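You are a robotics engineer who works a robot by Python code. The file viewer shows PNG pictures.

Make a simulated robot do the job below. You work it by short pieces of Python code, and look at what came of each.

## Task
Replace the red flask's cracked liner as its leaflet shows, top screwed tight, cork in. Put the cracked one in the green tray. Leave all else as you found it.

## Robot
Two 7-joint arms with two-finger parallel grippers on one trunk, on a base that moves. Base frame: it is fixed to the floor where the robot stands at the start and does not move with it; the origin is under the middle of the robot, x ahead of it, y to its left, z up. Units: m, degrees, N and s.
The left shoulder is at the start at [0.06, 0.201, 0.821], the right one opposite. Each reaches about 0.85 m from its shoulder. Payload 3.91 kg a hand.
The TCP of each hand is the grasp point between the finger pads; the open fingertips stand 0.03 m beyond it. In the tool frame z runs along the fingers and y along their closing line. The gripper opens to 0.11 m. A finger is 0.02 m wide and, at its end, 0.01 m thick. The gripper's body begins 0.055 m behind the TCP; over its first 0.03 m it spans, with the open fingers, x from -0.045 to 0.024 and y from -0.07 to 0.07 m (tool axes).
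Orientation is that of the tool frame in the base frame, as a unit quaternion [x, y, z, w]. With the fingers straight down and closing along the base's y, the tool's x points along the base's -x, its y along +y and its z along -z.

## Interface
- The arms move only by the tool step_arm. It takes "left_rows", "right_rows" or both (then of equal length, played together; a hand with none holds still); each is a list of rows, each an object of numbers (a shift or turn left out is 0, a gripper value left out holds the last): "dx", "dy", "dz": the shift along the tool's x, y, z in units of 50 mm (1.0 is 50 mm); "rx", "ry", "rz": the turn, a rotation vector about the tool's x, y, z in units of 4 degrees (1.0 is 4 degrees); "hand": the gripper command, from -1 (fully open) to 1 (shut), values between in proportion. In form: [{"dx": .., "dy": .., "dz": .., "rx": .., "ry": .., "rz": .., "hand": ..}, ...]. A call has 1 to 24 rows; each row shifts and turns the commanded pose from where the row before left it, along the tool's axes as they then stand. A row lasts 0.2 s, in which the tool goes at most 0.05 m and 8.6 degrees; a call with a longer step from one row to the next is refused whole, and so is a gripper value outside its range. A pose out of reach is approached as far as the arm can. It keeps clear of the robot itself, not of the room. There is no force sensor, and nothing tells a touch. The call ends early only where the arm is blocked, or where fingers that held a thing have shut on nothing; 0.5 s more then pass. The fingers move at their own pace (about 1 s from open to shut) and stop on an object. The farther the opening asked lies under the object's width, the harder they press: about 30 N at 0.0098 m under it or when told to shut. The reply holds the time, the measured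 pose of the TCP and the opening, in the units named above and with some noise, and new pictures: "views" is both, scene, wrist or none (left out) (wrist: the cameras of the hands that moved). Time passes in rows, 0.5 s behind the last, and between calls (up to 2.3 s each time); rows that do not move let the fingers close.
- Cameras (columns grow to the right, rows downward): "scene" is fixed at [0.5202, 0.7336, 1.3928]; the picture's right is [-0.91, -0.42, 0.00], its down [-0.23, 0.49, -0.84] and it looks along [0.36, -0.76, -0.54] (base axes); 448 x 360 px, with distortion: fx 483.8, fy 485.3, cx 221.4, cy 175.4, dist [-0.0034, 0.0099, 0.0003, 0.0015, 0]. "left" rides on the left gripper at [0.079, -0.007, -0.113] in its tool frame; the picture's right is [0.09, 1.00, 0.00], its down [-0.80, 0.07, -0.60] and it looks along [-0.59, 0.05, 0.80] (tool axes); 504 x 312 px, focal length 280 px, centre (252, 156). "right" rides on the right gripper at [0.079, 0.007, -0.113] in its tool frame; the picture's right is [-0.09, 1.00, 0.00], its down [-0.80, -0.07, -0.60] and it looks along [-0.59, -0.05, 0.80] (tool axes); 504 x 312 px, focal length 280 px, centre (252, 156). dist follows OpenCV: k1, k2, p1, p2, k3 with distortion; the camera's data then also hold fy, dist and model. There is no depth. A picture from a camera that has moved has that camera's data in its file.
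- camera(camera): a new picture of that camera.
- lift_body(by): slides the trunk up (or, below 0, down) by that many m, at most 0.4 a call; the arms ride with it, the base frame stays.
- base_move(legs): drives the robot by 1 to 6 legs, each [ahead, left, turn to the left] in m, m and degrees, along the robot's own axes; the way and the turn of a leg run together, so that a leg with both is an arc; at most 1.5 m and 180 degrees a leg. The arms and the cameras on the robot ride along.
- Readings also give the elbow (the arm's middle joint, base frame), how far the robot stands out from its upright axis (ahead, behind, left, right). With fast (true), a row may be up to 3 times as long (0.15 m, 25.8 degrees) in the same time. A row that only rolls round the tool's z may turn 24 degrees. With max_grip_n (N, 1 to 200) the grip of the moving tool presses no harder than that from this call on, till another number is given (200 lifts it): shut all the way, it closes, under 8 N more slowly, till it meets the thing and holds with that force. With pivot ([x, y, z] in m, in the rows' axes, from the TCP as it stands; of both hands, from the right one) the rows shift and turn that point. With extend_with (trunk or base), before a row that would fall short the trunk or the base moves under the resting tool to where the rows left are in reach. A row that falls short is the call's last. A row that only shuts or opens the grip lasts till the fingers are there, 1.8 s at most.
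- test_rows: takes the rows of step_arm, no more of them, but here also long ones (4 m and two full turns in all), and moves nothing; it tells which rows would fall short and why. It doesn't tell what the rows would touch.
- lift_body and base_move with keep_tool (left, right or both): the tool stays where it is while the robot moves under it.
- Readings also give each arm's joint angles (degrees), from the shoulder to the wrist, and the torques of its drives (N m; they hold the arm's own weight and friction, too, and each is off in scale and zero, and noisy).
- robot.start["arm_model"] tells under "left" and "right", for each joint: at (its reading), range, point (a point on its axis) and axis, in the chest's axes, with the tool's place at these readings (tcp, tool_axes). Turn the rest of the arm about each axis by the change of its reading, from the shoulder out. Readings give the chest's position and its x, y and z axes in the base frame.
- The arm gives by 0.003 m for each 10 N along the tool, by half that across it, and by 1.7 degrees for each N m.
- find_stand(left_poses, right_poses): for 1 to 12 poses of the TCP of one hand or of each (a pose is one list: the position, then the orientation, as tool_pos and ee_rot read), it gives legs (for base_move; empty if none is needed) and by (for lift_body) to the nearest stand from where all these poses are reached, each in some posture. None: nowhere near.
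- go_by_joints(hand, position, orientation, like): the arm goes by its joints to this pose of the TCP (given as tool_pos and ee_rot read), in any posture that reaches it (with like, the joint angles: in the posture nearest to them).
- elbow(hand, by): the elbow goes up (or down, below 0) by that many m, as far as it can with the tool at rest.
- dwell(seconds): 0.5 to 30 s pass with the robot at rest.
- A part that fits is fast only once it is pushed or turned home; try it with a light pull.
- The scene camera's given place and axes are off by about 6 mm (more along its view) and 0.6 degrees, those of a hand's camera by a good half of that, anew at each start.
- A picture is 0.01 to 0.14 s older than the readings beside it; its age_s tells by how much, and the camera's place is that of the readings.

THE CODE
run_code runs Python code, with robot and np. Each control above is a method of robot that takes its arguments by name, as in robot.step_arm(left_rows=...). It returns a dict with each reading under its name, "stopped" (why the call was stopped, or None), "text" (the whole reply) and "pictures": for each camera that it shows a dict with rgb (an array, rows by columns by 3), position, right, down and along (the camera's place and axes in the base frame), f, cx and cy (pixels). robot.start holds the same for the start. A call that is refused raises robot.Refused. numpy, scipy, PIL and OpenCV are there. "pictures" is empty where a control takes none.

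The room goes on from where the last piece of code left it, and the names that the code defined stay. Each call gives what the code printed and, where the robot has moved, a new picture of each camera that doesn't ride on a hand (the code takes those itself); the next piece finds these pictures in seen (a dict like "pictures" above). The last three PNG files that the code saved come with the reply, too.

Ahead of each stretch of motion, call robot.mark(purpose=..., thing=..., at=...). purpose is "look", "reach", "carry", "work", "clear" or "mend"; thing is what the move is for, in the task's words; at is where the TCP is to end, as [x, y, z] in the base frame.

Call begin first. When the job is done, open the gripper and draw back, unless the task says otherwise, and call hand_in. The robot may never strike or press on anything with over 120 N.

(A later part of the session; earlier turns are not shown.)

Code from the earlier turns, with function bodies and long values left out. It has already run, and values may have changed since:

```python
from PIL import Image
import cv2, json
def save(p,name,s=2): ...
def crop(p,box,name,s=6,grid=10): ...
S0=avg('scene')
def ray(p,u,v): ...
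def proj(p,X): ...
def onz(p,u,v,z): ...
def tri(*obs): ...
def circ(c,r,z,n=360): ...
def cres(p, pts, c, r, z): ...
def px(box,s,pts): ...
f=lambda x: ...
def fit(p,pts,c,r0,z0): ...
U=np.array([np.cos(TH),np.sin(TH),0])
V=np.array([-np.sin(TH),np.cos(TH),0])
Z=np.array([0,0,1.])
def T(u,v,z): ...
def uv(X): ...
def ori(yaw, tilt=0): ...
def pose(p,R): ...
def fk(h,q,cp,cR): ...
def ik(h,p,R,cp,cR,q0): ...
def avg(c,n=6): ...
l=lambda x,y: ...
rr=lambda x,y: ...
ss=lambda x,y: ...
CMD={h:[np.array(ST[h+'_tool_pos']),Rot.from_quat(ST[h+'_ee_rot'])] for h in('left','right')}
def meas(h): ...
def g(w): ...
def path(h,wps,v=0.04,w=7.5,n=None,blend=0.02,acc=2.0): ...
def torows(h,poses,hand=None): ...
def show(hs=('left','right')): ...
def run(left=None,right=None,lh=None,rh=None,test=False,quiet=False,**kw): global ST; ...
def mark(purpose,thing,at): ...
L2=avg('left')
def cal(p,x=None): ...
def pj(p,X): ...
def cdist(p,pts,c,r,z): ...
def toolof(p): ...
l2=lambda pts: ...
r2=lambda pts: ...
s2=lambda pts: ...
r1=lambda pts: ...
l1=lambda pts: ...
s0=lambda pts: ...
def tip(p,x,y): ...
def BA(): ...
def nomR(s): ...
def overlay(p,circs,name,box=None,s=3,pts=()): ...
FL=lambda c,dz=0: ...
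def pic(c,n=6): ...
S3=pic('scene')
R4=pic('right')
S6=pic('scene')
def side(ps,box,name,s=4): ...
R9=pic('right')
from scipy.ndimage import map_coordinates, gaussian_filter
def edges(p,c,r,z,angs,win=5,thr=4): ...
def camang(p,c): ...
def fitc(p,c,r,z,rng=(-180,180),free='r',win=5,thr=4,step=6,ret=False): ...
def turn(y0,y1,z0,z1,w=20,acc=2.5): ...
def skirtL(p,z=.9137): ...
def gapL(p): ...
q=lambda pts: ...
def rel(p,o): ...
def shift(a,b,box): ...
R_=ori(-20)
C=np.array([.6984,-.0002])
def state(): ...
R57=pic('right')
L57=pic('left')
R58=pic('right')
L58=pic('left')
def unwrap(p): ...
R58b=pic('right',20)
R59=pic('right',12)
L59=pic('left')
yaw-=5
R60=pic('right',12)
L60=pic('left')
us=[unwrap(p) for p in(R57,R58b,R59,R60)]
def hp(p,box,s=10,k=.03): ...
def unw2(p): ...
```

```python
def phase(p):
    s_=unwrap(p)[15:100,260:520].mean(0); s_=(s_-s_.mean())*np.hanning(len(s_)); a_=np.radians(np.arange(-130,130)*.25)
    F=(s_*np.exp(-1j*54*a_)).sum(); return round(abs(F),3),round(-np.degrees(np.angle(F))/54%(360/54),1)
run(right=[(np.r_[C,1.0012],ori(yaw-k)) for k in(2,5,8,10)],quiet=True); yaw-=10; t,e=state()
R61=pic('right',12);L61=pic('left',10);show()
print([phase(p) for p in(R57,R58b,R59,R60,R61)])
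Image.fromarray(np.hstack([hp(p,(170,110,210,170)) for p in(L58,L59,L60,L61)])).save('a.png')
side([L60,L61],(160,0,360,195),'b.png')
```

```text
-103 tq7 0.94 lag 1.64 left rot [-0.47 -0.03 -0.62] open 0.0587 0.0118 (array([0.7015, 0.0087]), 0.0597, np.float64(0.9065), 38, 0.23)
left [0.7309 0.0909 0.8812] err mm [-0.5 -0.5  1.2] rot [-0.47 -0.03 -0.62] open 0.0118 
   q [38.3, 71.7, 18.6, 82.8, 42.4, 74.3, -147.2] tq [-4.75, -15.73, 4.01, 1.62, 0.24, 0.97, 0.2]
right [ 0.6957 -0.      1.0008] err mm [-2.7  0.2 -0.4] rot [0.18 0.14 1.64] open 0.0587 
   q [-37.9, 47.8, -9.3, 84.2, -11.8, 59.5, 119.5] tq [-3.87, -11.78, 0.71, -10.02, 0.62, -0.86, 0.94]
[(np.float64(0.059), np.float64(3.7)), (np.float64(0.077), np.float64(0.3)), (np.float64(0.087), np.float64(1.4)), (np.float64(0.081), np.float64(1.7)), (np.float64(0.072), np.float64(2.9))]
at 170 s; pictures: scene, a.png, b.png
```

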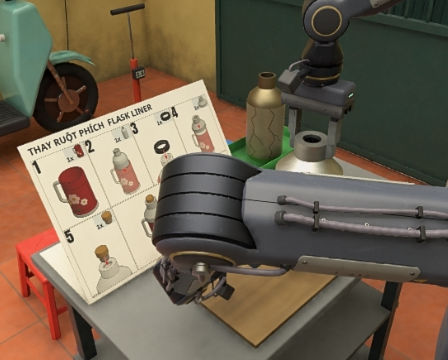

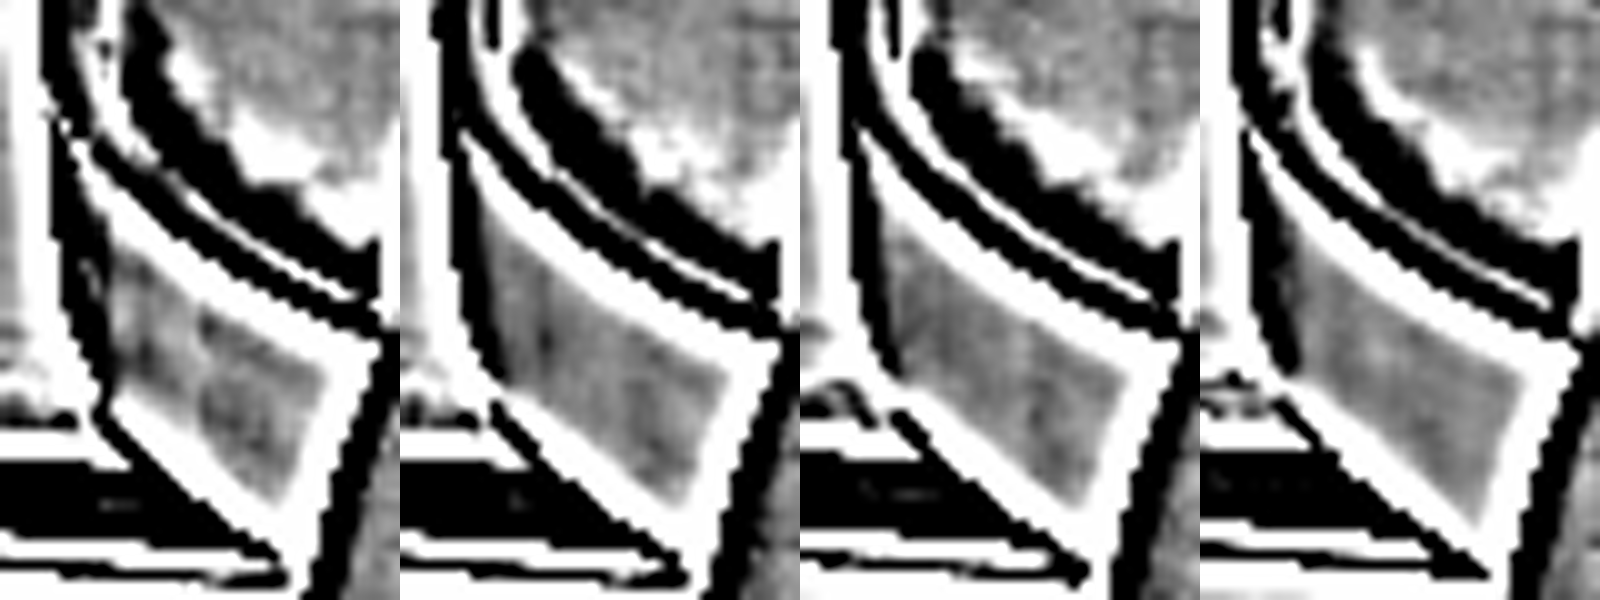

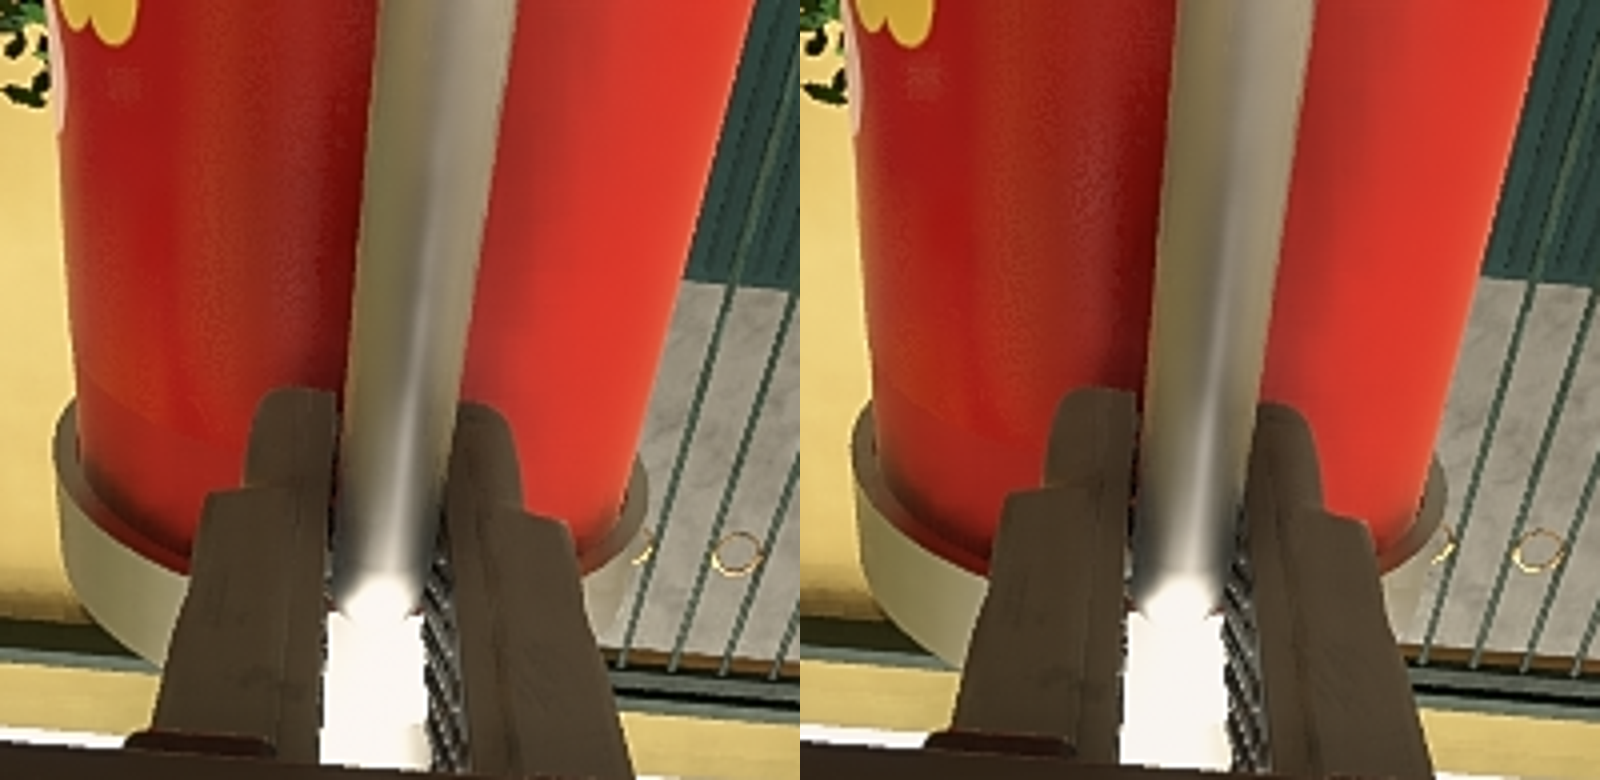

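```python
CK2=np.array([.7390,-.3092])
mark('clear','flask top',[*C,1.05])
run(right=[(*CMD['right'],g(.078))],quiet=True)
R62=pic('right');L62=pic('left');print(rel(R62,fitc(R62,C,.0302,.998,free='z',win=8)),skirtL(L62,.911))
mark('reach','cork',[*CK2,.7975])
pr=path('right',[([*C,1.058],ori(-95),.025),(T(.76,.02,1.02),ori(-55)),([*CK2,.93],ori(-35)),([*CK2,.83],ori(-20)),([*CK2,.7975],None,.015)],blend=.02)
pr=[(p,R,g(.062) if i==7 else None) for i,(p,R) in enumerate(pr)]
run(right=pr,test=True);run(right=pr)
R63=pic('right');S63=pic('scene');L63=pic('left')
print('cork',rel(R63,fitc(R63,CK2,.0197,.7815,[(-40,40),(100,260)],'z',6)))
print('orig',rel(R4,fitc(R4,np.array([.6968,.0005]),.0197,1.015,[(-40,40),(125,235)],'z',4)))
print(fitc(S63,C,.0159,.9976,free='r',win=3),fitc(S6,C,.0159,.9976,free='r',win=3))
side([R4,R63],(150,0,400,210),'b.png',3);side([S6,S63],(265,115,355,185),'c.png',8);side([R9,R62],(150,0,400,210),'a.png',3)
```

```text
r 0.0302 tool-rel [ 1.6 -0.4  3.2] cmd-frame [0.6983 0.0015 0.998 ] n 61 res 0.07 (array([0.7002, 0.0056]), 0.0597, np.float64(0.9081), 39, 0.23)
18 every row is in reach
rows 18 t 174.8 chest [0.2447, 0.1287, 1.1011]
right [ 0.7387 -0.3101  0.7969] err mm [-0.3 -0.9 -0.6] rot [ 0.23 -0.04 -0.04] open 0.0616 
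   q [9.3, 69.2, 3.4, 59.7, -29.5, 52.0, 10.6] tq [-5.14, -15.69, 1.81, -5.85, 0.0, -0.03, 0.03]
cork r 0.0197 tool-rel [-0.9  0.2 16.6] cmd-frame [ 0.7399 -0.3094  0.7809] n 41 res 0.1
orig r 0.0197 tool-rel [-1.4  0.2 16.5] cmd-frame [0.6982 0.0002 1.0145] n 33 res 0.14
(array([0.696 , 0.0013]), np.float64(0.0157), 0.9976, 61, 0.06) (array([0.697 , 0.0009]), np.float64(0.0157), 0.9976, 61, 0.08)
at 175 s; pictures: scene, b.png, c.png, a.png
```

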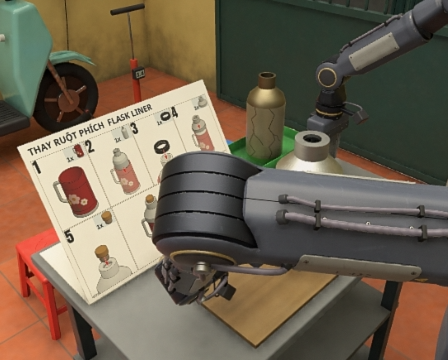

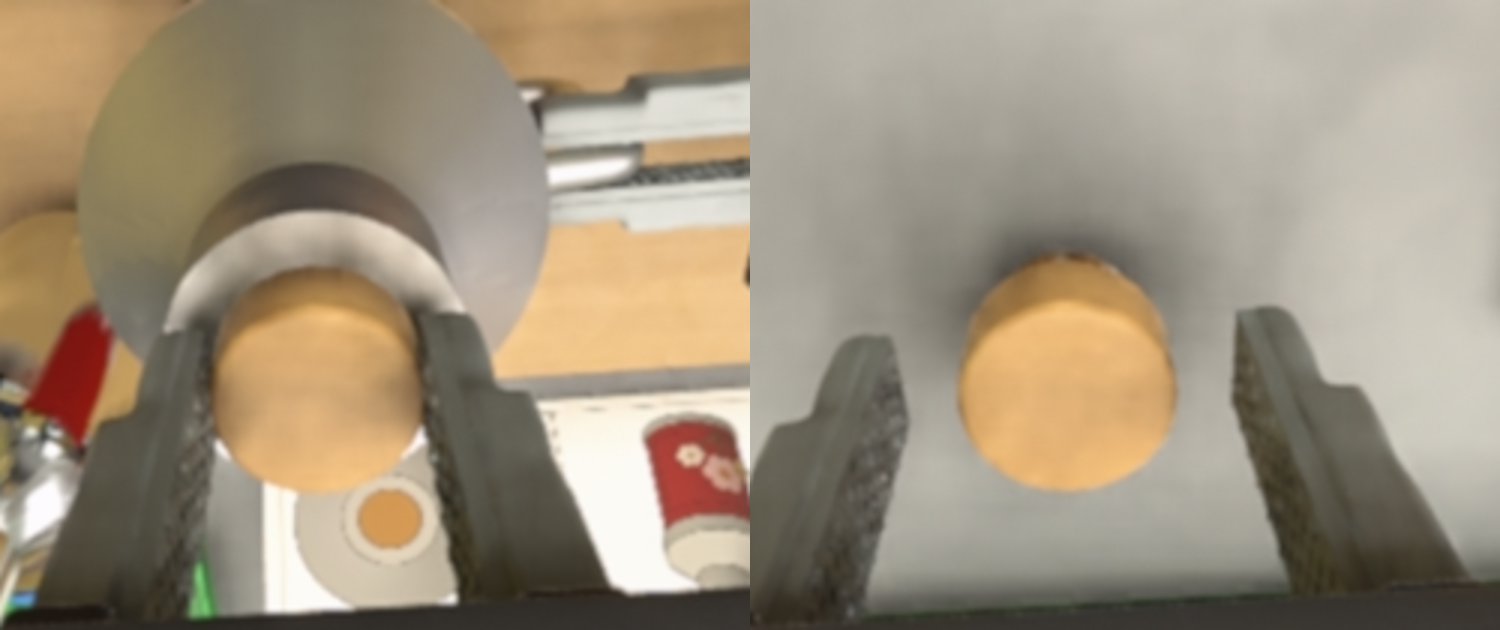

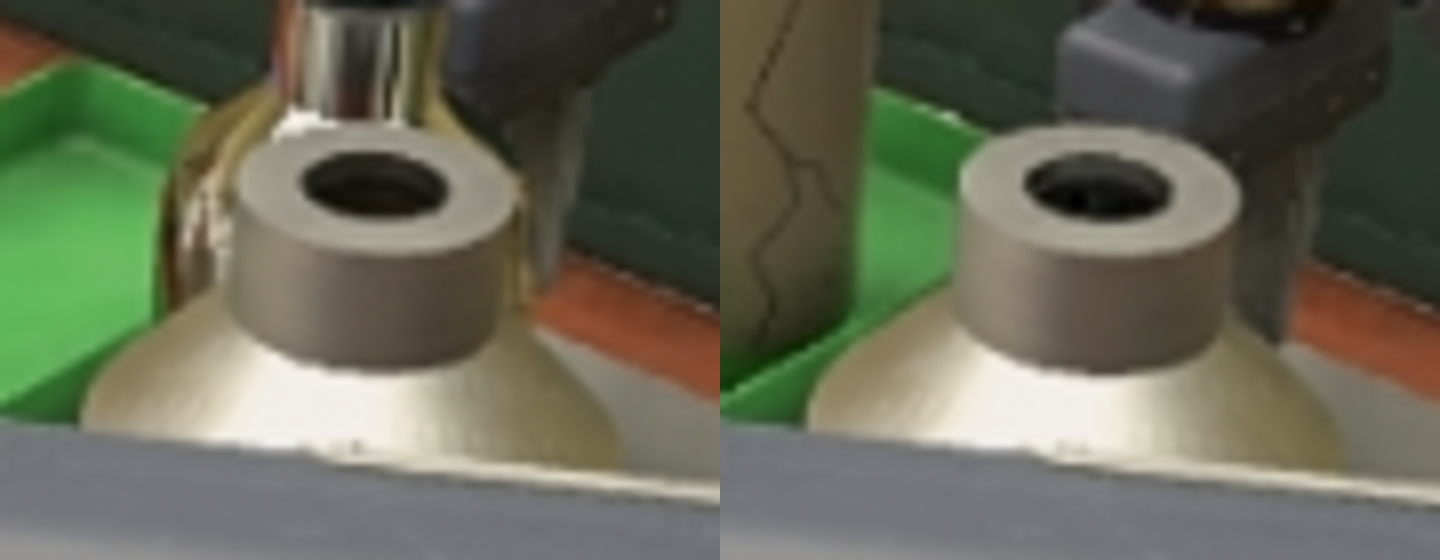

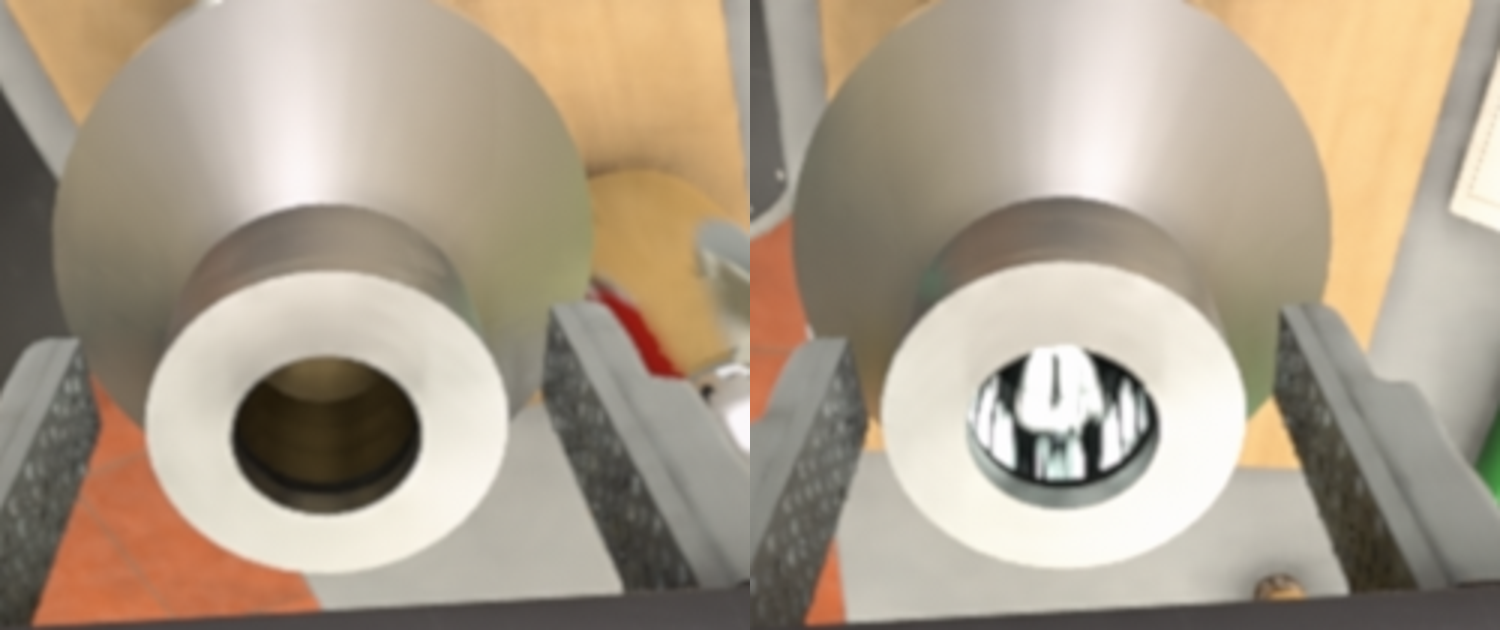

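```python
run(right=[(*CMD['right'],1.0)])
R64=pic('right')
CC=np.array([.6970,.0016])
mark('carry','cork',[*CC,1.031])
pr=path('right',[([*CK2,.82],None,.02),([*CK2,.93],None),(T(.74,.06,1.065),None),([*CC,1.088],None,.035),([*CC,1.058],None,.01)],blend=.03)
run(right=pr)
R65=pic('right');S65=pic('scene')
print('cork',rel(R65,fitc(R65,CC,.0197,1.058-.0166,[(-40,40),(125,235)],'z',5)))
print('neck',rel(R65,fitc(R65,CC,.0302,.998,(-100,100),'z',6)),rel(R65,fitc(R65,CC,.0302,.9978,(-100,100),'n',6)))
print('orig neck',rel(R4,fitc(R4,CC,.0302,.9976,(-90,90),'n',6)))
side([R4,R65],(150,0,400,210),'b.png',3);overlay(S65,[(np.array([.696,.0013]),.0157,.9976),(np.array([.696,.0013]),.0197,1.0414)],'a.png',(285,100,345,165),12)
```

```text
rows 1 t 175.8 chest [0.2447, 0.1287, 1.1012]
right [ 0.7384 -0.3103  0.7974] err mm [-0.6 -1.1 -0.1] rot [ 0.25  0.07 -0.04] open 0.0377 
   q [9.3, 69.1, 3.4, 59.8, -29.5, 52.1, 10.6] tq [-5.13, -14.89, 1.49, -4.91, 0.04, 0.04, 0.02]
rows 20 t 180.1 chest [0.2453, 0.1293, 1.1006]
right [0.695  0.0018 1.0577] err mm [-2.   0.2 -0.3] rot [0.15 0.21 0.08] open 0.0377 
   q [-28.1, 43.7, 9.7, 80.2, -24.1, 70.5, 46.9] tq [-3.76, -11.55, 1.91, -7.98, -0.03, -0.07, -0.02]
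cork r 0.0197 tool-rel [-0.7  0.2 16.9] cmd-frame [0.6978 0.0015 1.0411] n 33 res 0.16
neck r 0.0302 tool-rel [-2.3 -0.1 58.8] cmd-frame [0.6991 0.0007 0.9992] n 33 res 0.09 r 0.0302 tool-rel [-2.7 -0.1 60.2] cmd-frame [0.6995 0.0006 0.9978] n 32 res 0.1
orig neck r 0.0302 tool-rel [-1.5  0.  33.4] cmd-frame [0.6982 0.     0.9976] n 26 res 0.11
at 180 s; pictures: scene, b.png, a.png
```

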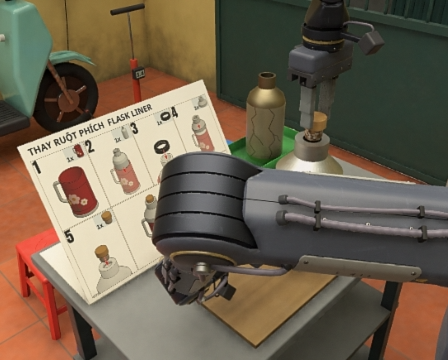

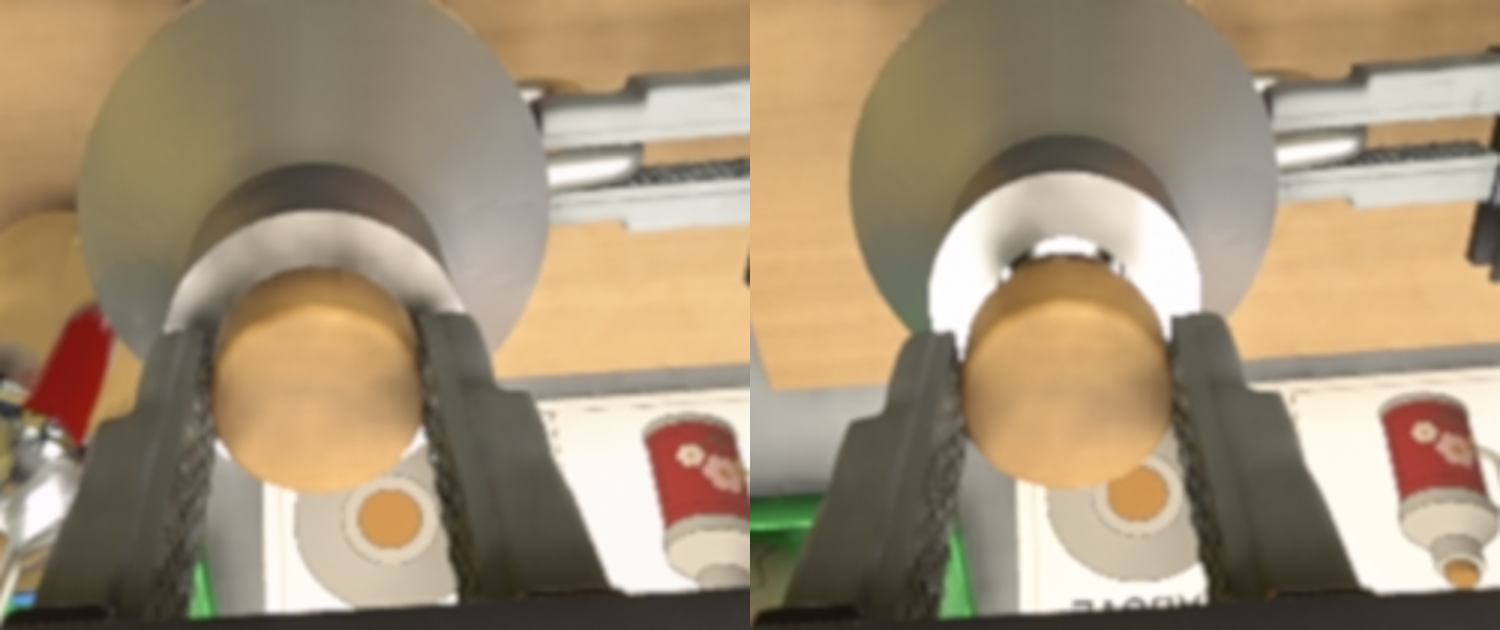

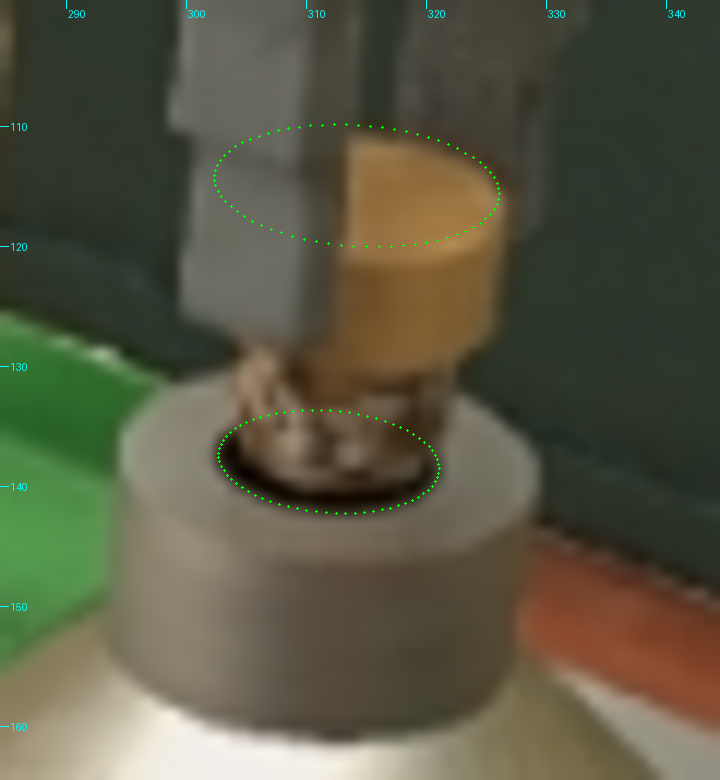

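```python
CC2=CC+U[:2]*.0015-V[:2]*.0003
mark('work','cork',[*CC2,1.029])
run(right=path('right',[([*CC2,1.0565],None,.002),([*CC2,1.029],None,.0045)],blend=0,acc=1.5))
R66=pic('right');S66=pic('scene')
def corkstate(p):
    z=p['tool'][0][2]; print('cork',rel(p,fitc(p,CC2,.0197,z-.0166,[(-40,40),(125,235)],'z',5))); print('neck',rel(p,fitc(p,CC2,.0302,z-.034,(-84,84),'z',6)),'\nskirt',rel(p,fitc(p,CC2,.0598,z-.096,[(-110,-45),(45,110)],'z',6)))
corkstate(R66);corkstate(R4)
side([R4,R66],(150,0,400,210),'b.png',3);side([S3,S66],(285,110,345,165),'a.png',12)
```

```text
rows 9 t 182.1 chest [0.2449, 0.1293, 1.1008]
right [0.6963 0.0016 1.0323] err mm [-2.   0.8  3.3] rot [ 0.36  0.05 -0.04] open 0.0377 
   q [-27.4, 45.5, 9.0, 82.0, -24.7, 66.7, 47.2] tq [-3.48, -8.5, 1.18, -5.35, -0.17, -0.42, 0.04]
cork r 0.0197 tool-rel [-0.9  0.2 17.1] cmd-frame [0.6992 0.0007 1.0119] n 32 res 0.18
neck r 0.0302 tool-rel [-1.1 -0.  34.7] cmd-frame [0.6994 0.0004 0.9943] n 26 res 0.11 
skirt r 0.0598 tool-rel [-0.7 -0.4 95.8] cmd-frame [0.6988 0.0002 0.9332] n 22 res 0.08
cork r 0.0197 tool-rel [-1.5  0.2 16.7] cmd-frame [0.6983 0.0002 1.0143] n 32 res 0.14
neck r 0.0302 tool-rel [-1.4 -0.  33.2] cmd-frame [ 0.6981 -0.      0.9978] n 26 res 0.14 
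skirt r 0.0598 tool-rel [-0.9 -0.  94.7] cmd-frame [0.6976 0.0001 0.9363] n 22 res 0.15
at 182 s; pictures: scene, b.png, a.png
```

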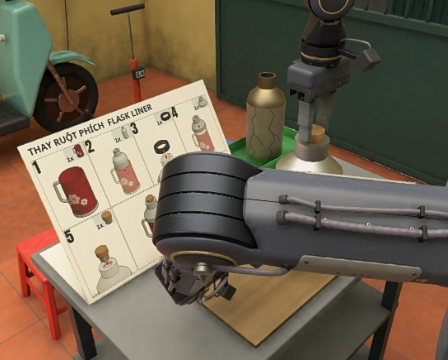

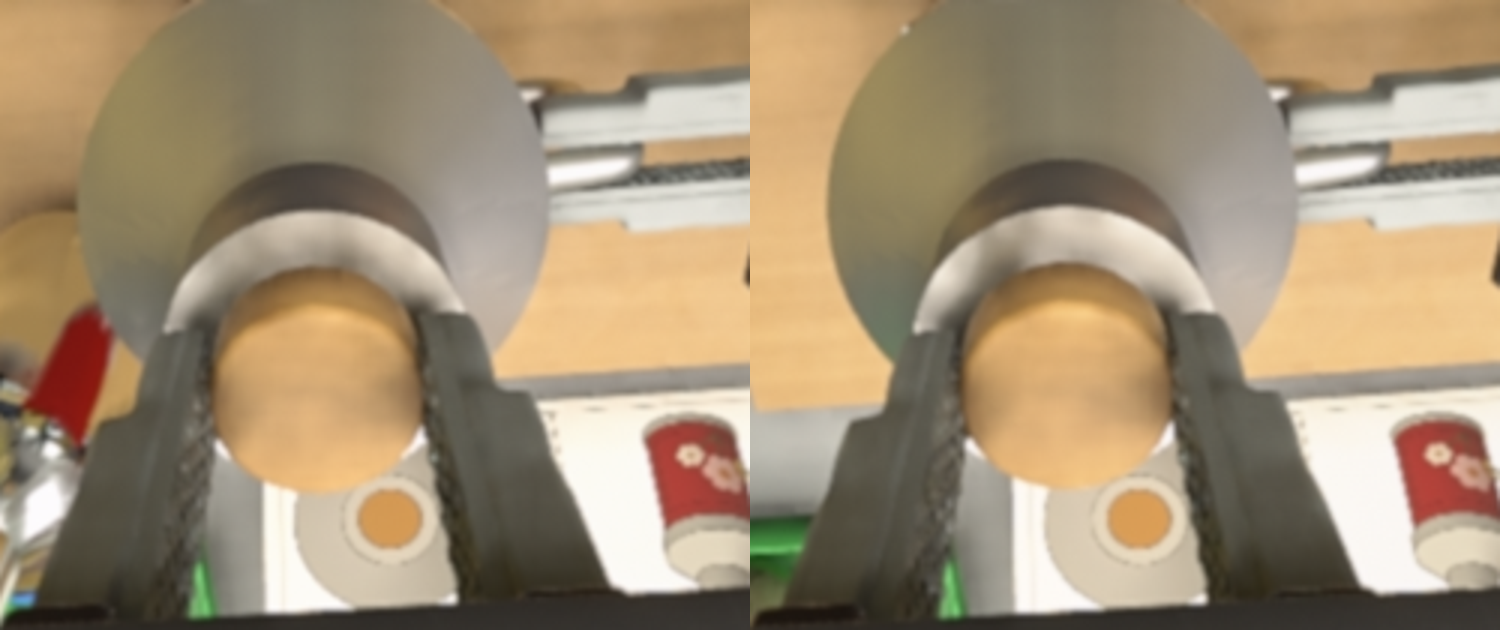

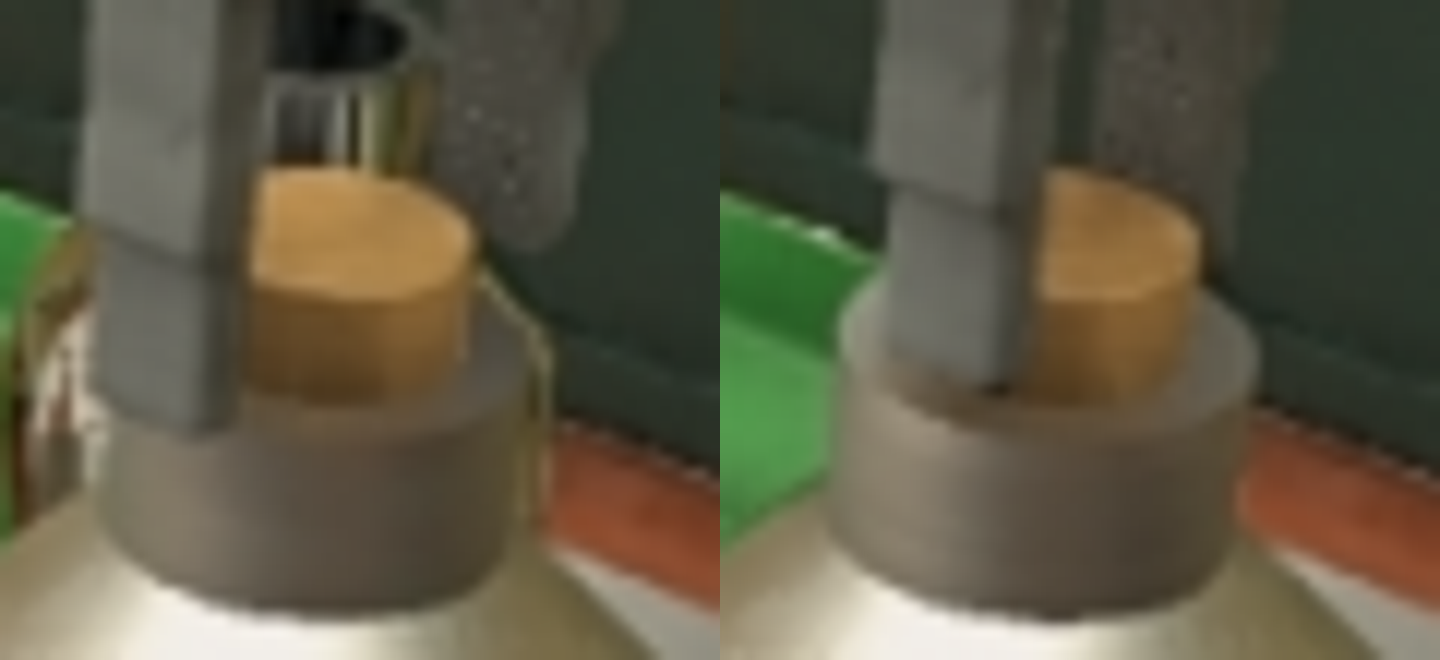

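```python
run(right=[(np.r_[CC2,1.0275],R_),(np.r_[CC2,1.026],R_)])
R67=pic('right');corkstate(R67)
run(right=[(np.r_[CC2,z],R_) for z in(1.029,1.032,1.0338)])
R68=pic('right');corkstate(R68)
bx=(215,45,295,82)
print(shift(R66,R67,bx),shift(R67,R68,bx),'cork',shift(R66,R67,(230,150,280,170)),shift(R67,R68,(230,150,280,170)))
side([R67,R68],(190,40,320,175),'b.png',6)
```

```text
rows 2 t 182.9 chest [0.2437, 0.1294, 1.1001]
right [0.6963 0.0015 1.0322] err mm [-2.   0.7  6.2] rot [0.36 0.05 0.08] open 0.0377 
   q [-27.3, 45.6, 9.0, 81.9, -24.6, 66.7, 47.0] tq [-1.81, -6.57, 0.21, -2.84, -0.39, -0.49, 0.12]
cork r 0.0197 tool-rel [-1.   0.1 17.3] cmd-frame [0.6993 0.0006 1.0087] n 33 res 0.18
neck r 0.0302 tool-rel [-1.2 -0.  34.8] cmd-frame [0.6994 0.0004 0.9912] n 26 res 0.1 
skirt r 0.0598 tool-rel [-0.6 -0.4 95.8] cmd-frame [0.6988 0.0002 0.9302] n 22 res 0.09
rows 3 t 183.8 chest [0.2453, 0.1294, 1.1001]
right [0.6978 0.0015 1.0339] err mm [-0.5  0.7  0.1] rot [0.4  0.28 0.08] open 0.0377 
   q [-27.4, 45.5, 9.0, 81.8, -24.5, 67.0, 46.9] tq [-3.19, -13.06, 1.6, -8.82, -0.34, 0.3, 0.04]
cork r 0.0197 tool-rel [-0.9  0.2 17.1] cmd-frame [0.6993 0.0007 1.0167] n 33 res 0.19
neck r 0.0302 tool-rel [-1.1 -0.  34.7] cmd-frame [0.6994 0.0004 0.9991] n 26 res 0.08 
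skirt r 0.0598 tool-rel [-0.6 -0.3 95.8] cmd-frame [0.6988 0.0003 0.938 ] n 22 res 0.08
[-0.0391 -0.0059] [-0.0028 -0.005 ] cork [-0.3473  0.1794] [0.0054 0.0244]
at 184 s; pictures: scene, b.png
```

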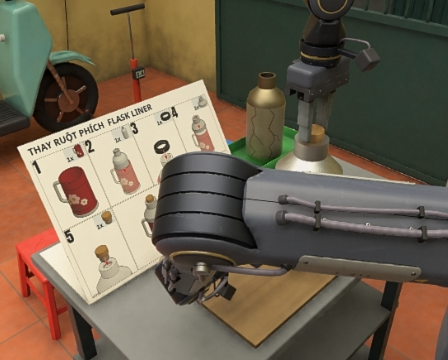

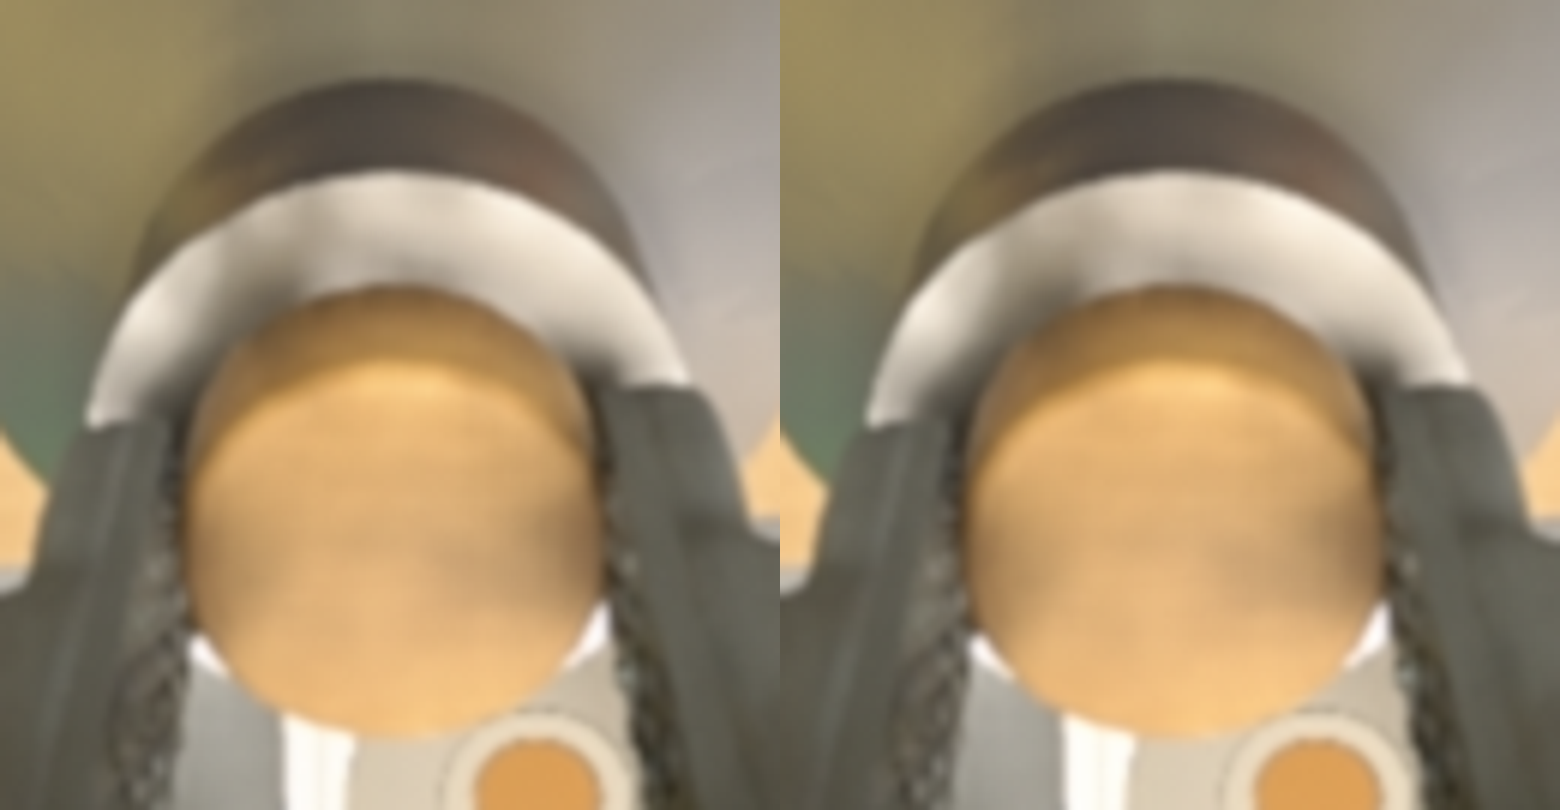

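```python
pe=np.r_[CC2,1.17]-U*.07-V*.08
mark('clear','red flask',pe)
lp,lR=CMD['left']
run(left=[(lp,lR),(lp,lR,g(.07))],right=[(np.r_[CC2,1.0322],R_),(np.r_[CC2,1.0322],R_,g(.08))],quiet=True)
pr=path('right',[([*CC2,1.09],None,.025),(pe,None)],v=.03,blend=.03)
pl=path('left',[(lp+V*.06,None),(lp+V*.12+Z*.03-U*.01,None)],n=len(pr))
run(pl,pr,test=True);run(pl,pr,lh=-1.0,rh=-1.0)
R70=pic('right');L70=pic('left');S70=pic('scene')
save(R70,'a.png');Image.fromarray(L70['rgb']).rotate(180).resize((1008,624),Image.LANCZOS).save('b.png');side([S0,S70],(225,60,375,185),'c.png',5)
print(fitc(S0,C,.0197,1.015,win=3),fitc(S70,C,.0197,1.015,win=3))
print(fitc(L2,C,.0597,.9137,(-100,100),'z',6),fitc(L70,C,.0597,.911,(-100,100),'z',6))
```

```text
9 every row is in reach
rows 9 t 187.8 chest [0.2449, 0.1294, 1.1]
left [0.7632 0.2086 0.9104] err mm [0.1 1.  0.4] rot [-0.07  0.25 -0.17] open 0.1099 
   q [46.2, 64.9, 15.4, 76.4, 38.3, 89.6, -142.5] tq [-5.24, -18.7, 4.31, -1.55, 0.74, 1.11, 0.08]
right [ 0.6033 -0.051   1.1689] err mm [-1.9 -0.6 -1.1] rot [-0.09  0.13  0.3 ] open 0.1097 
   q [-25.7, 21.6, 12.5, 89.4, -20.6, 82.7, 42.8] tq [-2.6, -7.34, 1.44, -8.75, -0.03, 0.09, 0.01]
(array([0.6968, 0.0013]), np.float64(0.02), 1.015, 59, 0.1) (array([0.6964, 0.0014]), np.float64(0.02), 1.015, 61, 0.1)
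(array([0.6976, 0.0032]), 0.0597, np.float64(0.9136), 32, 0.08) (array([ 0.6952, -0.0024]), 0.0597, np.float64(0.9124), 33, 0.45)
at 188 s; pictures: scene, a.png, b.png, c.png
```

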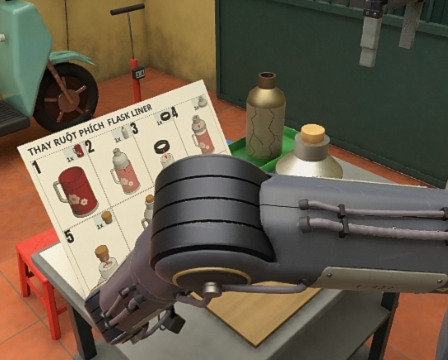

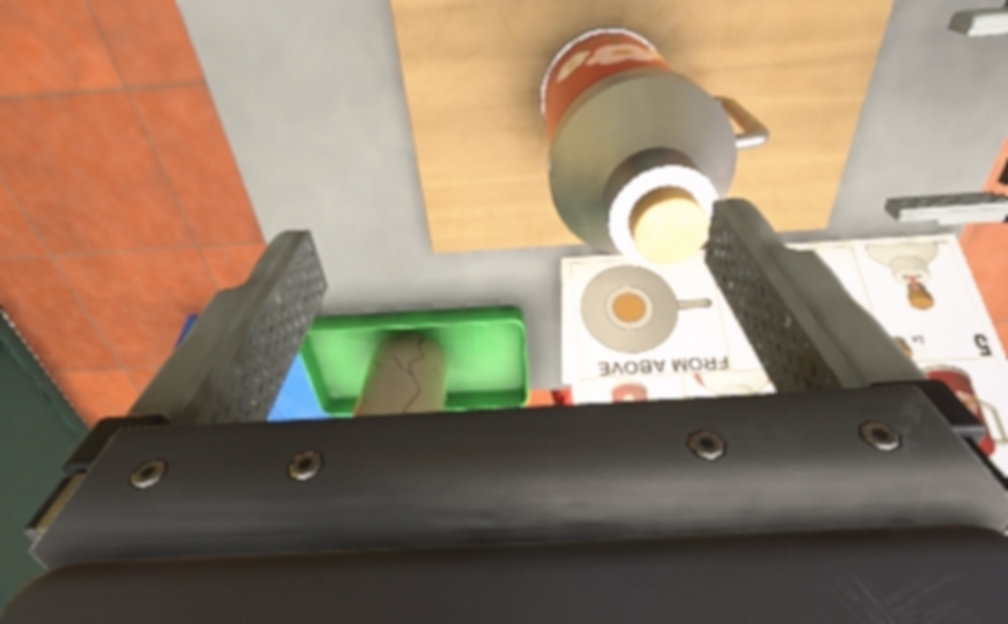

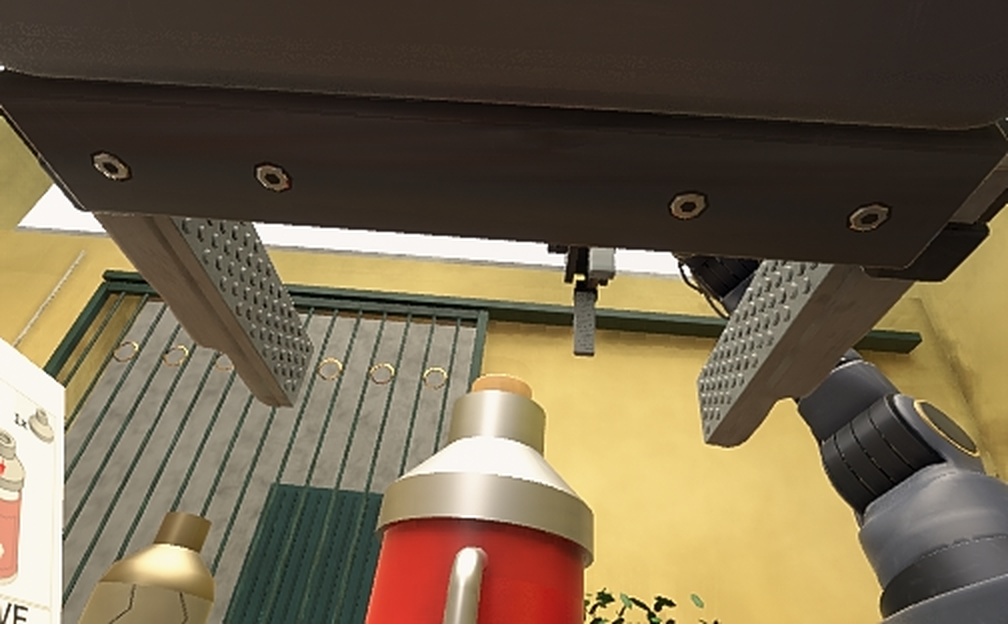

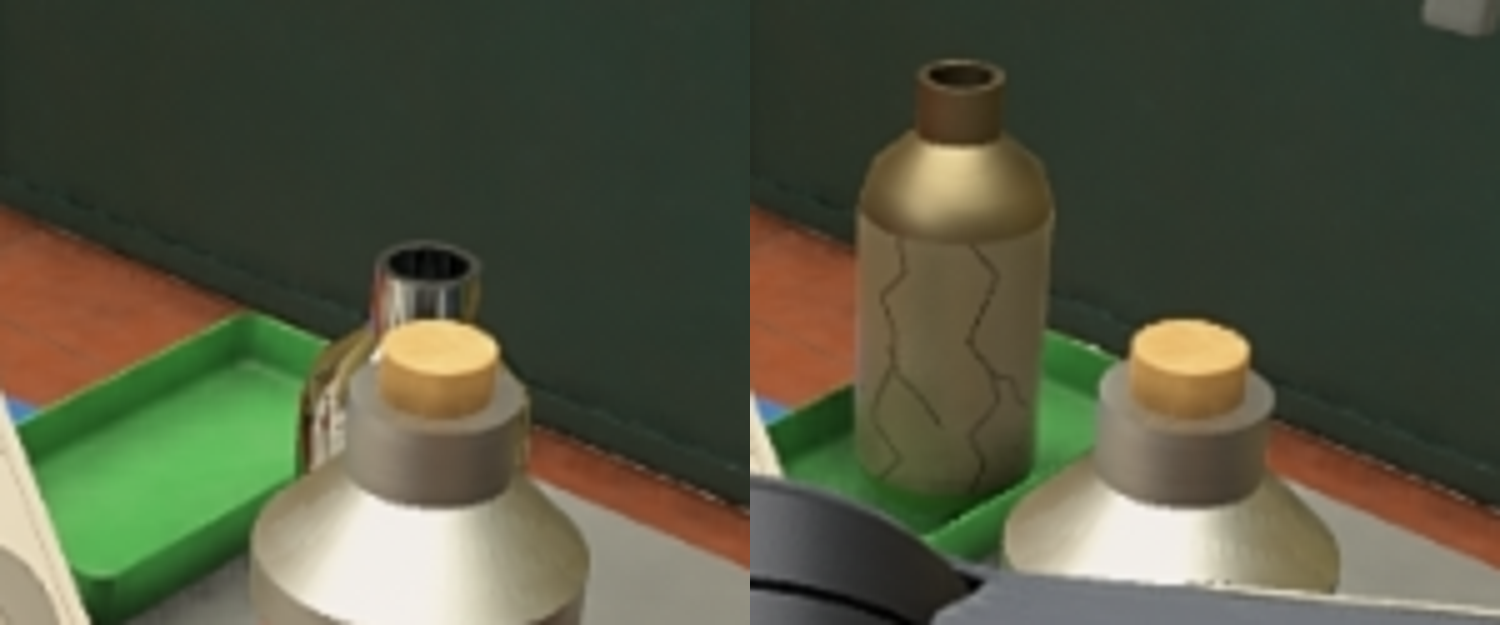

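Request:
hand_in()

```text
Handed in.
```

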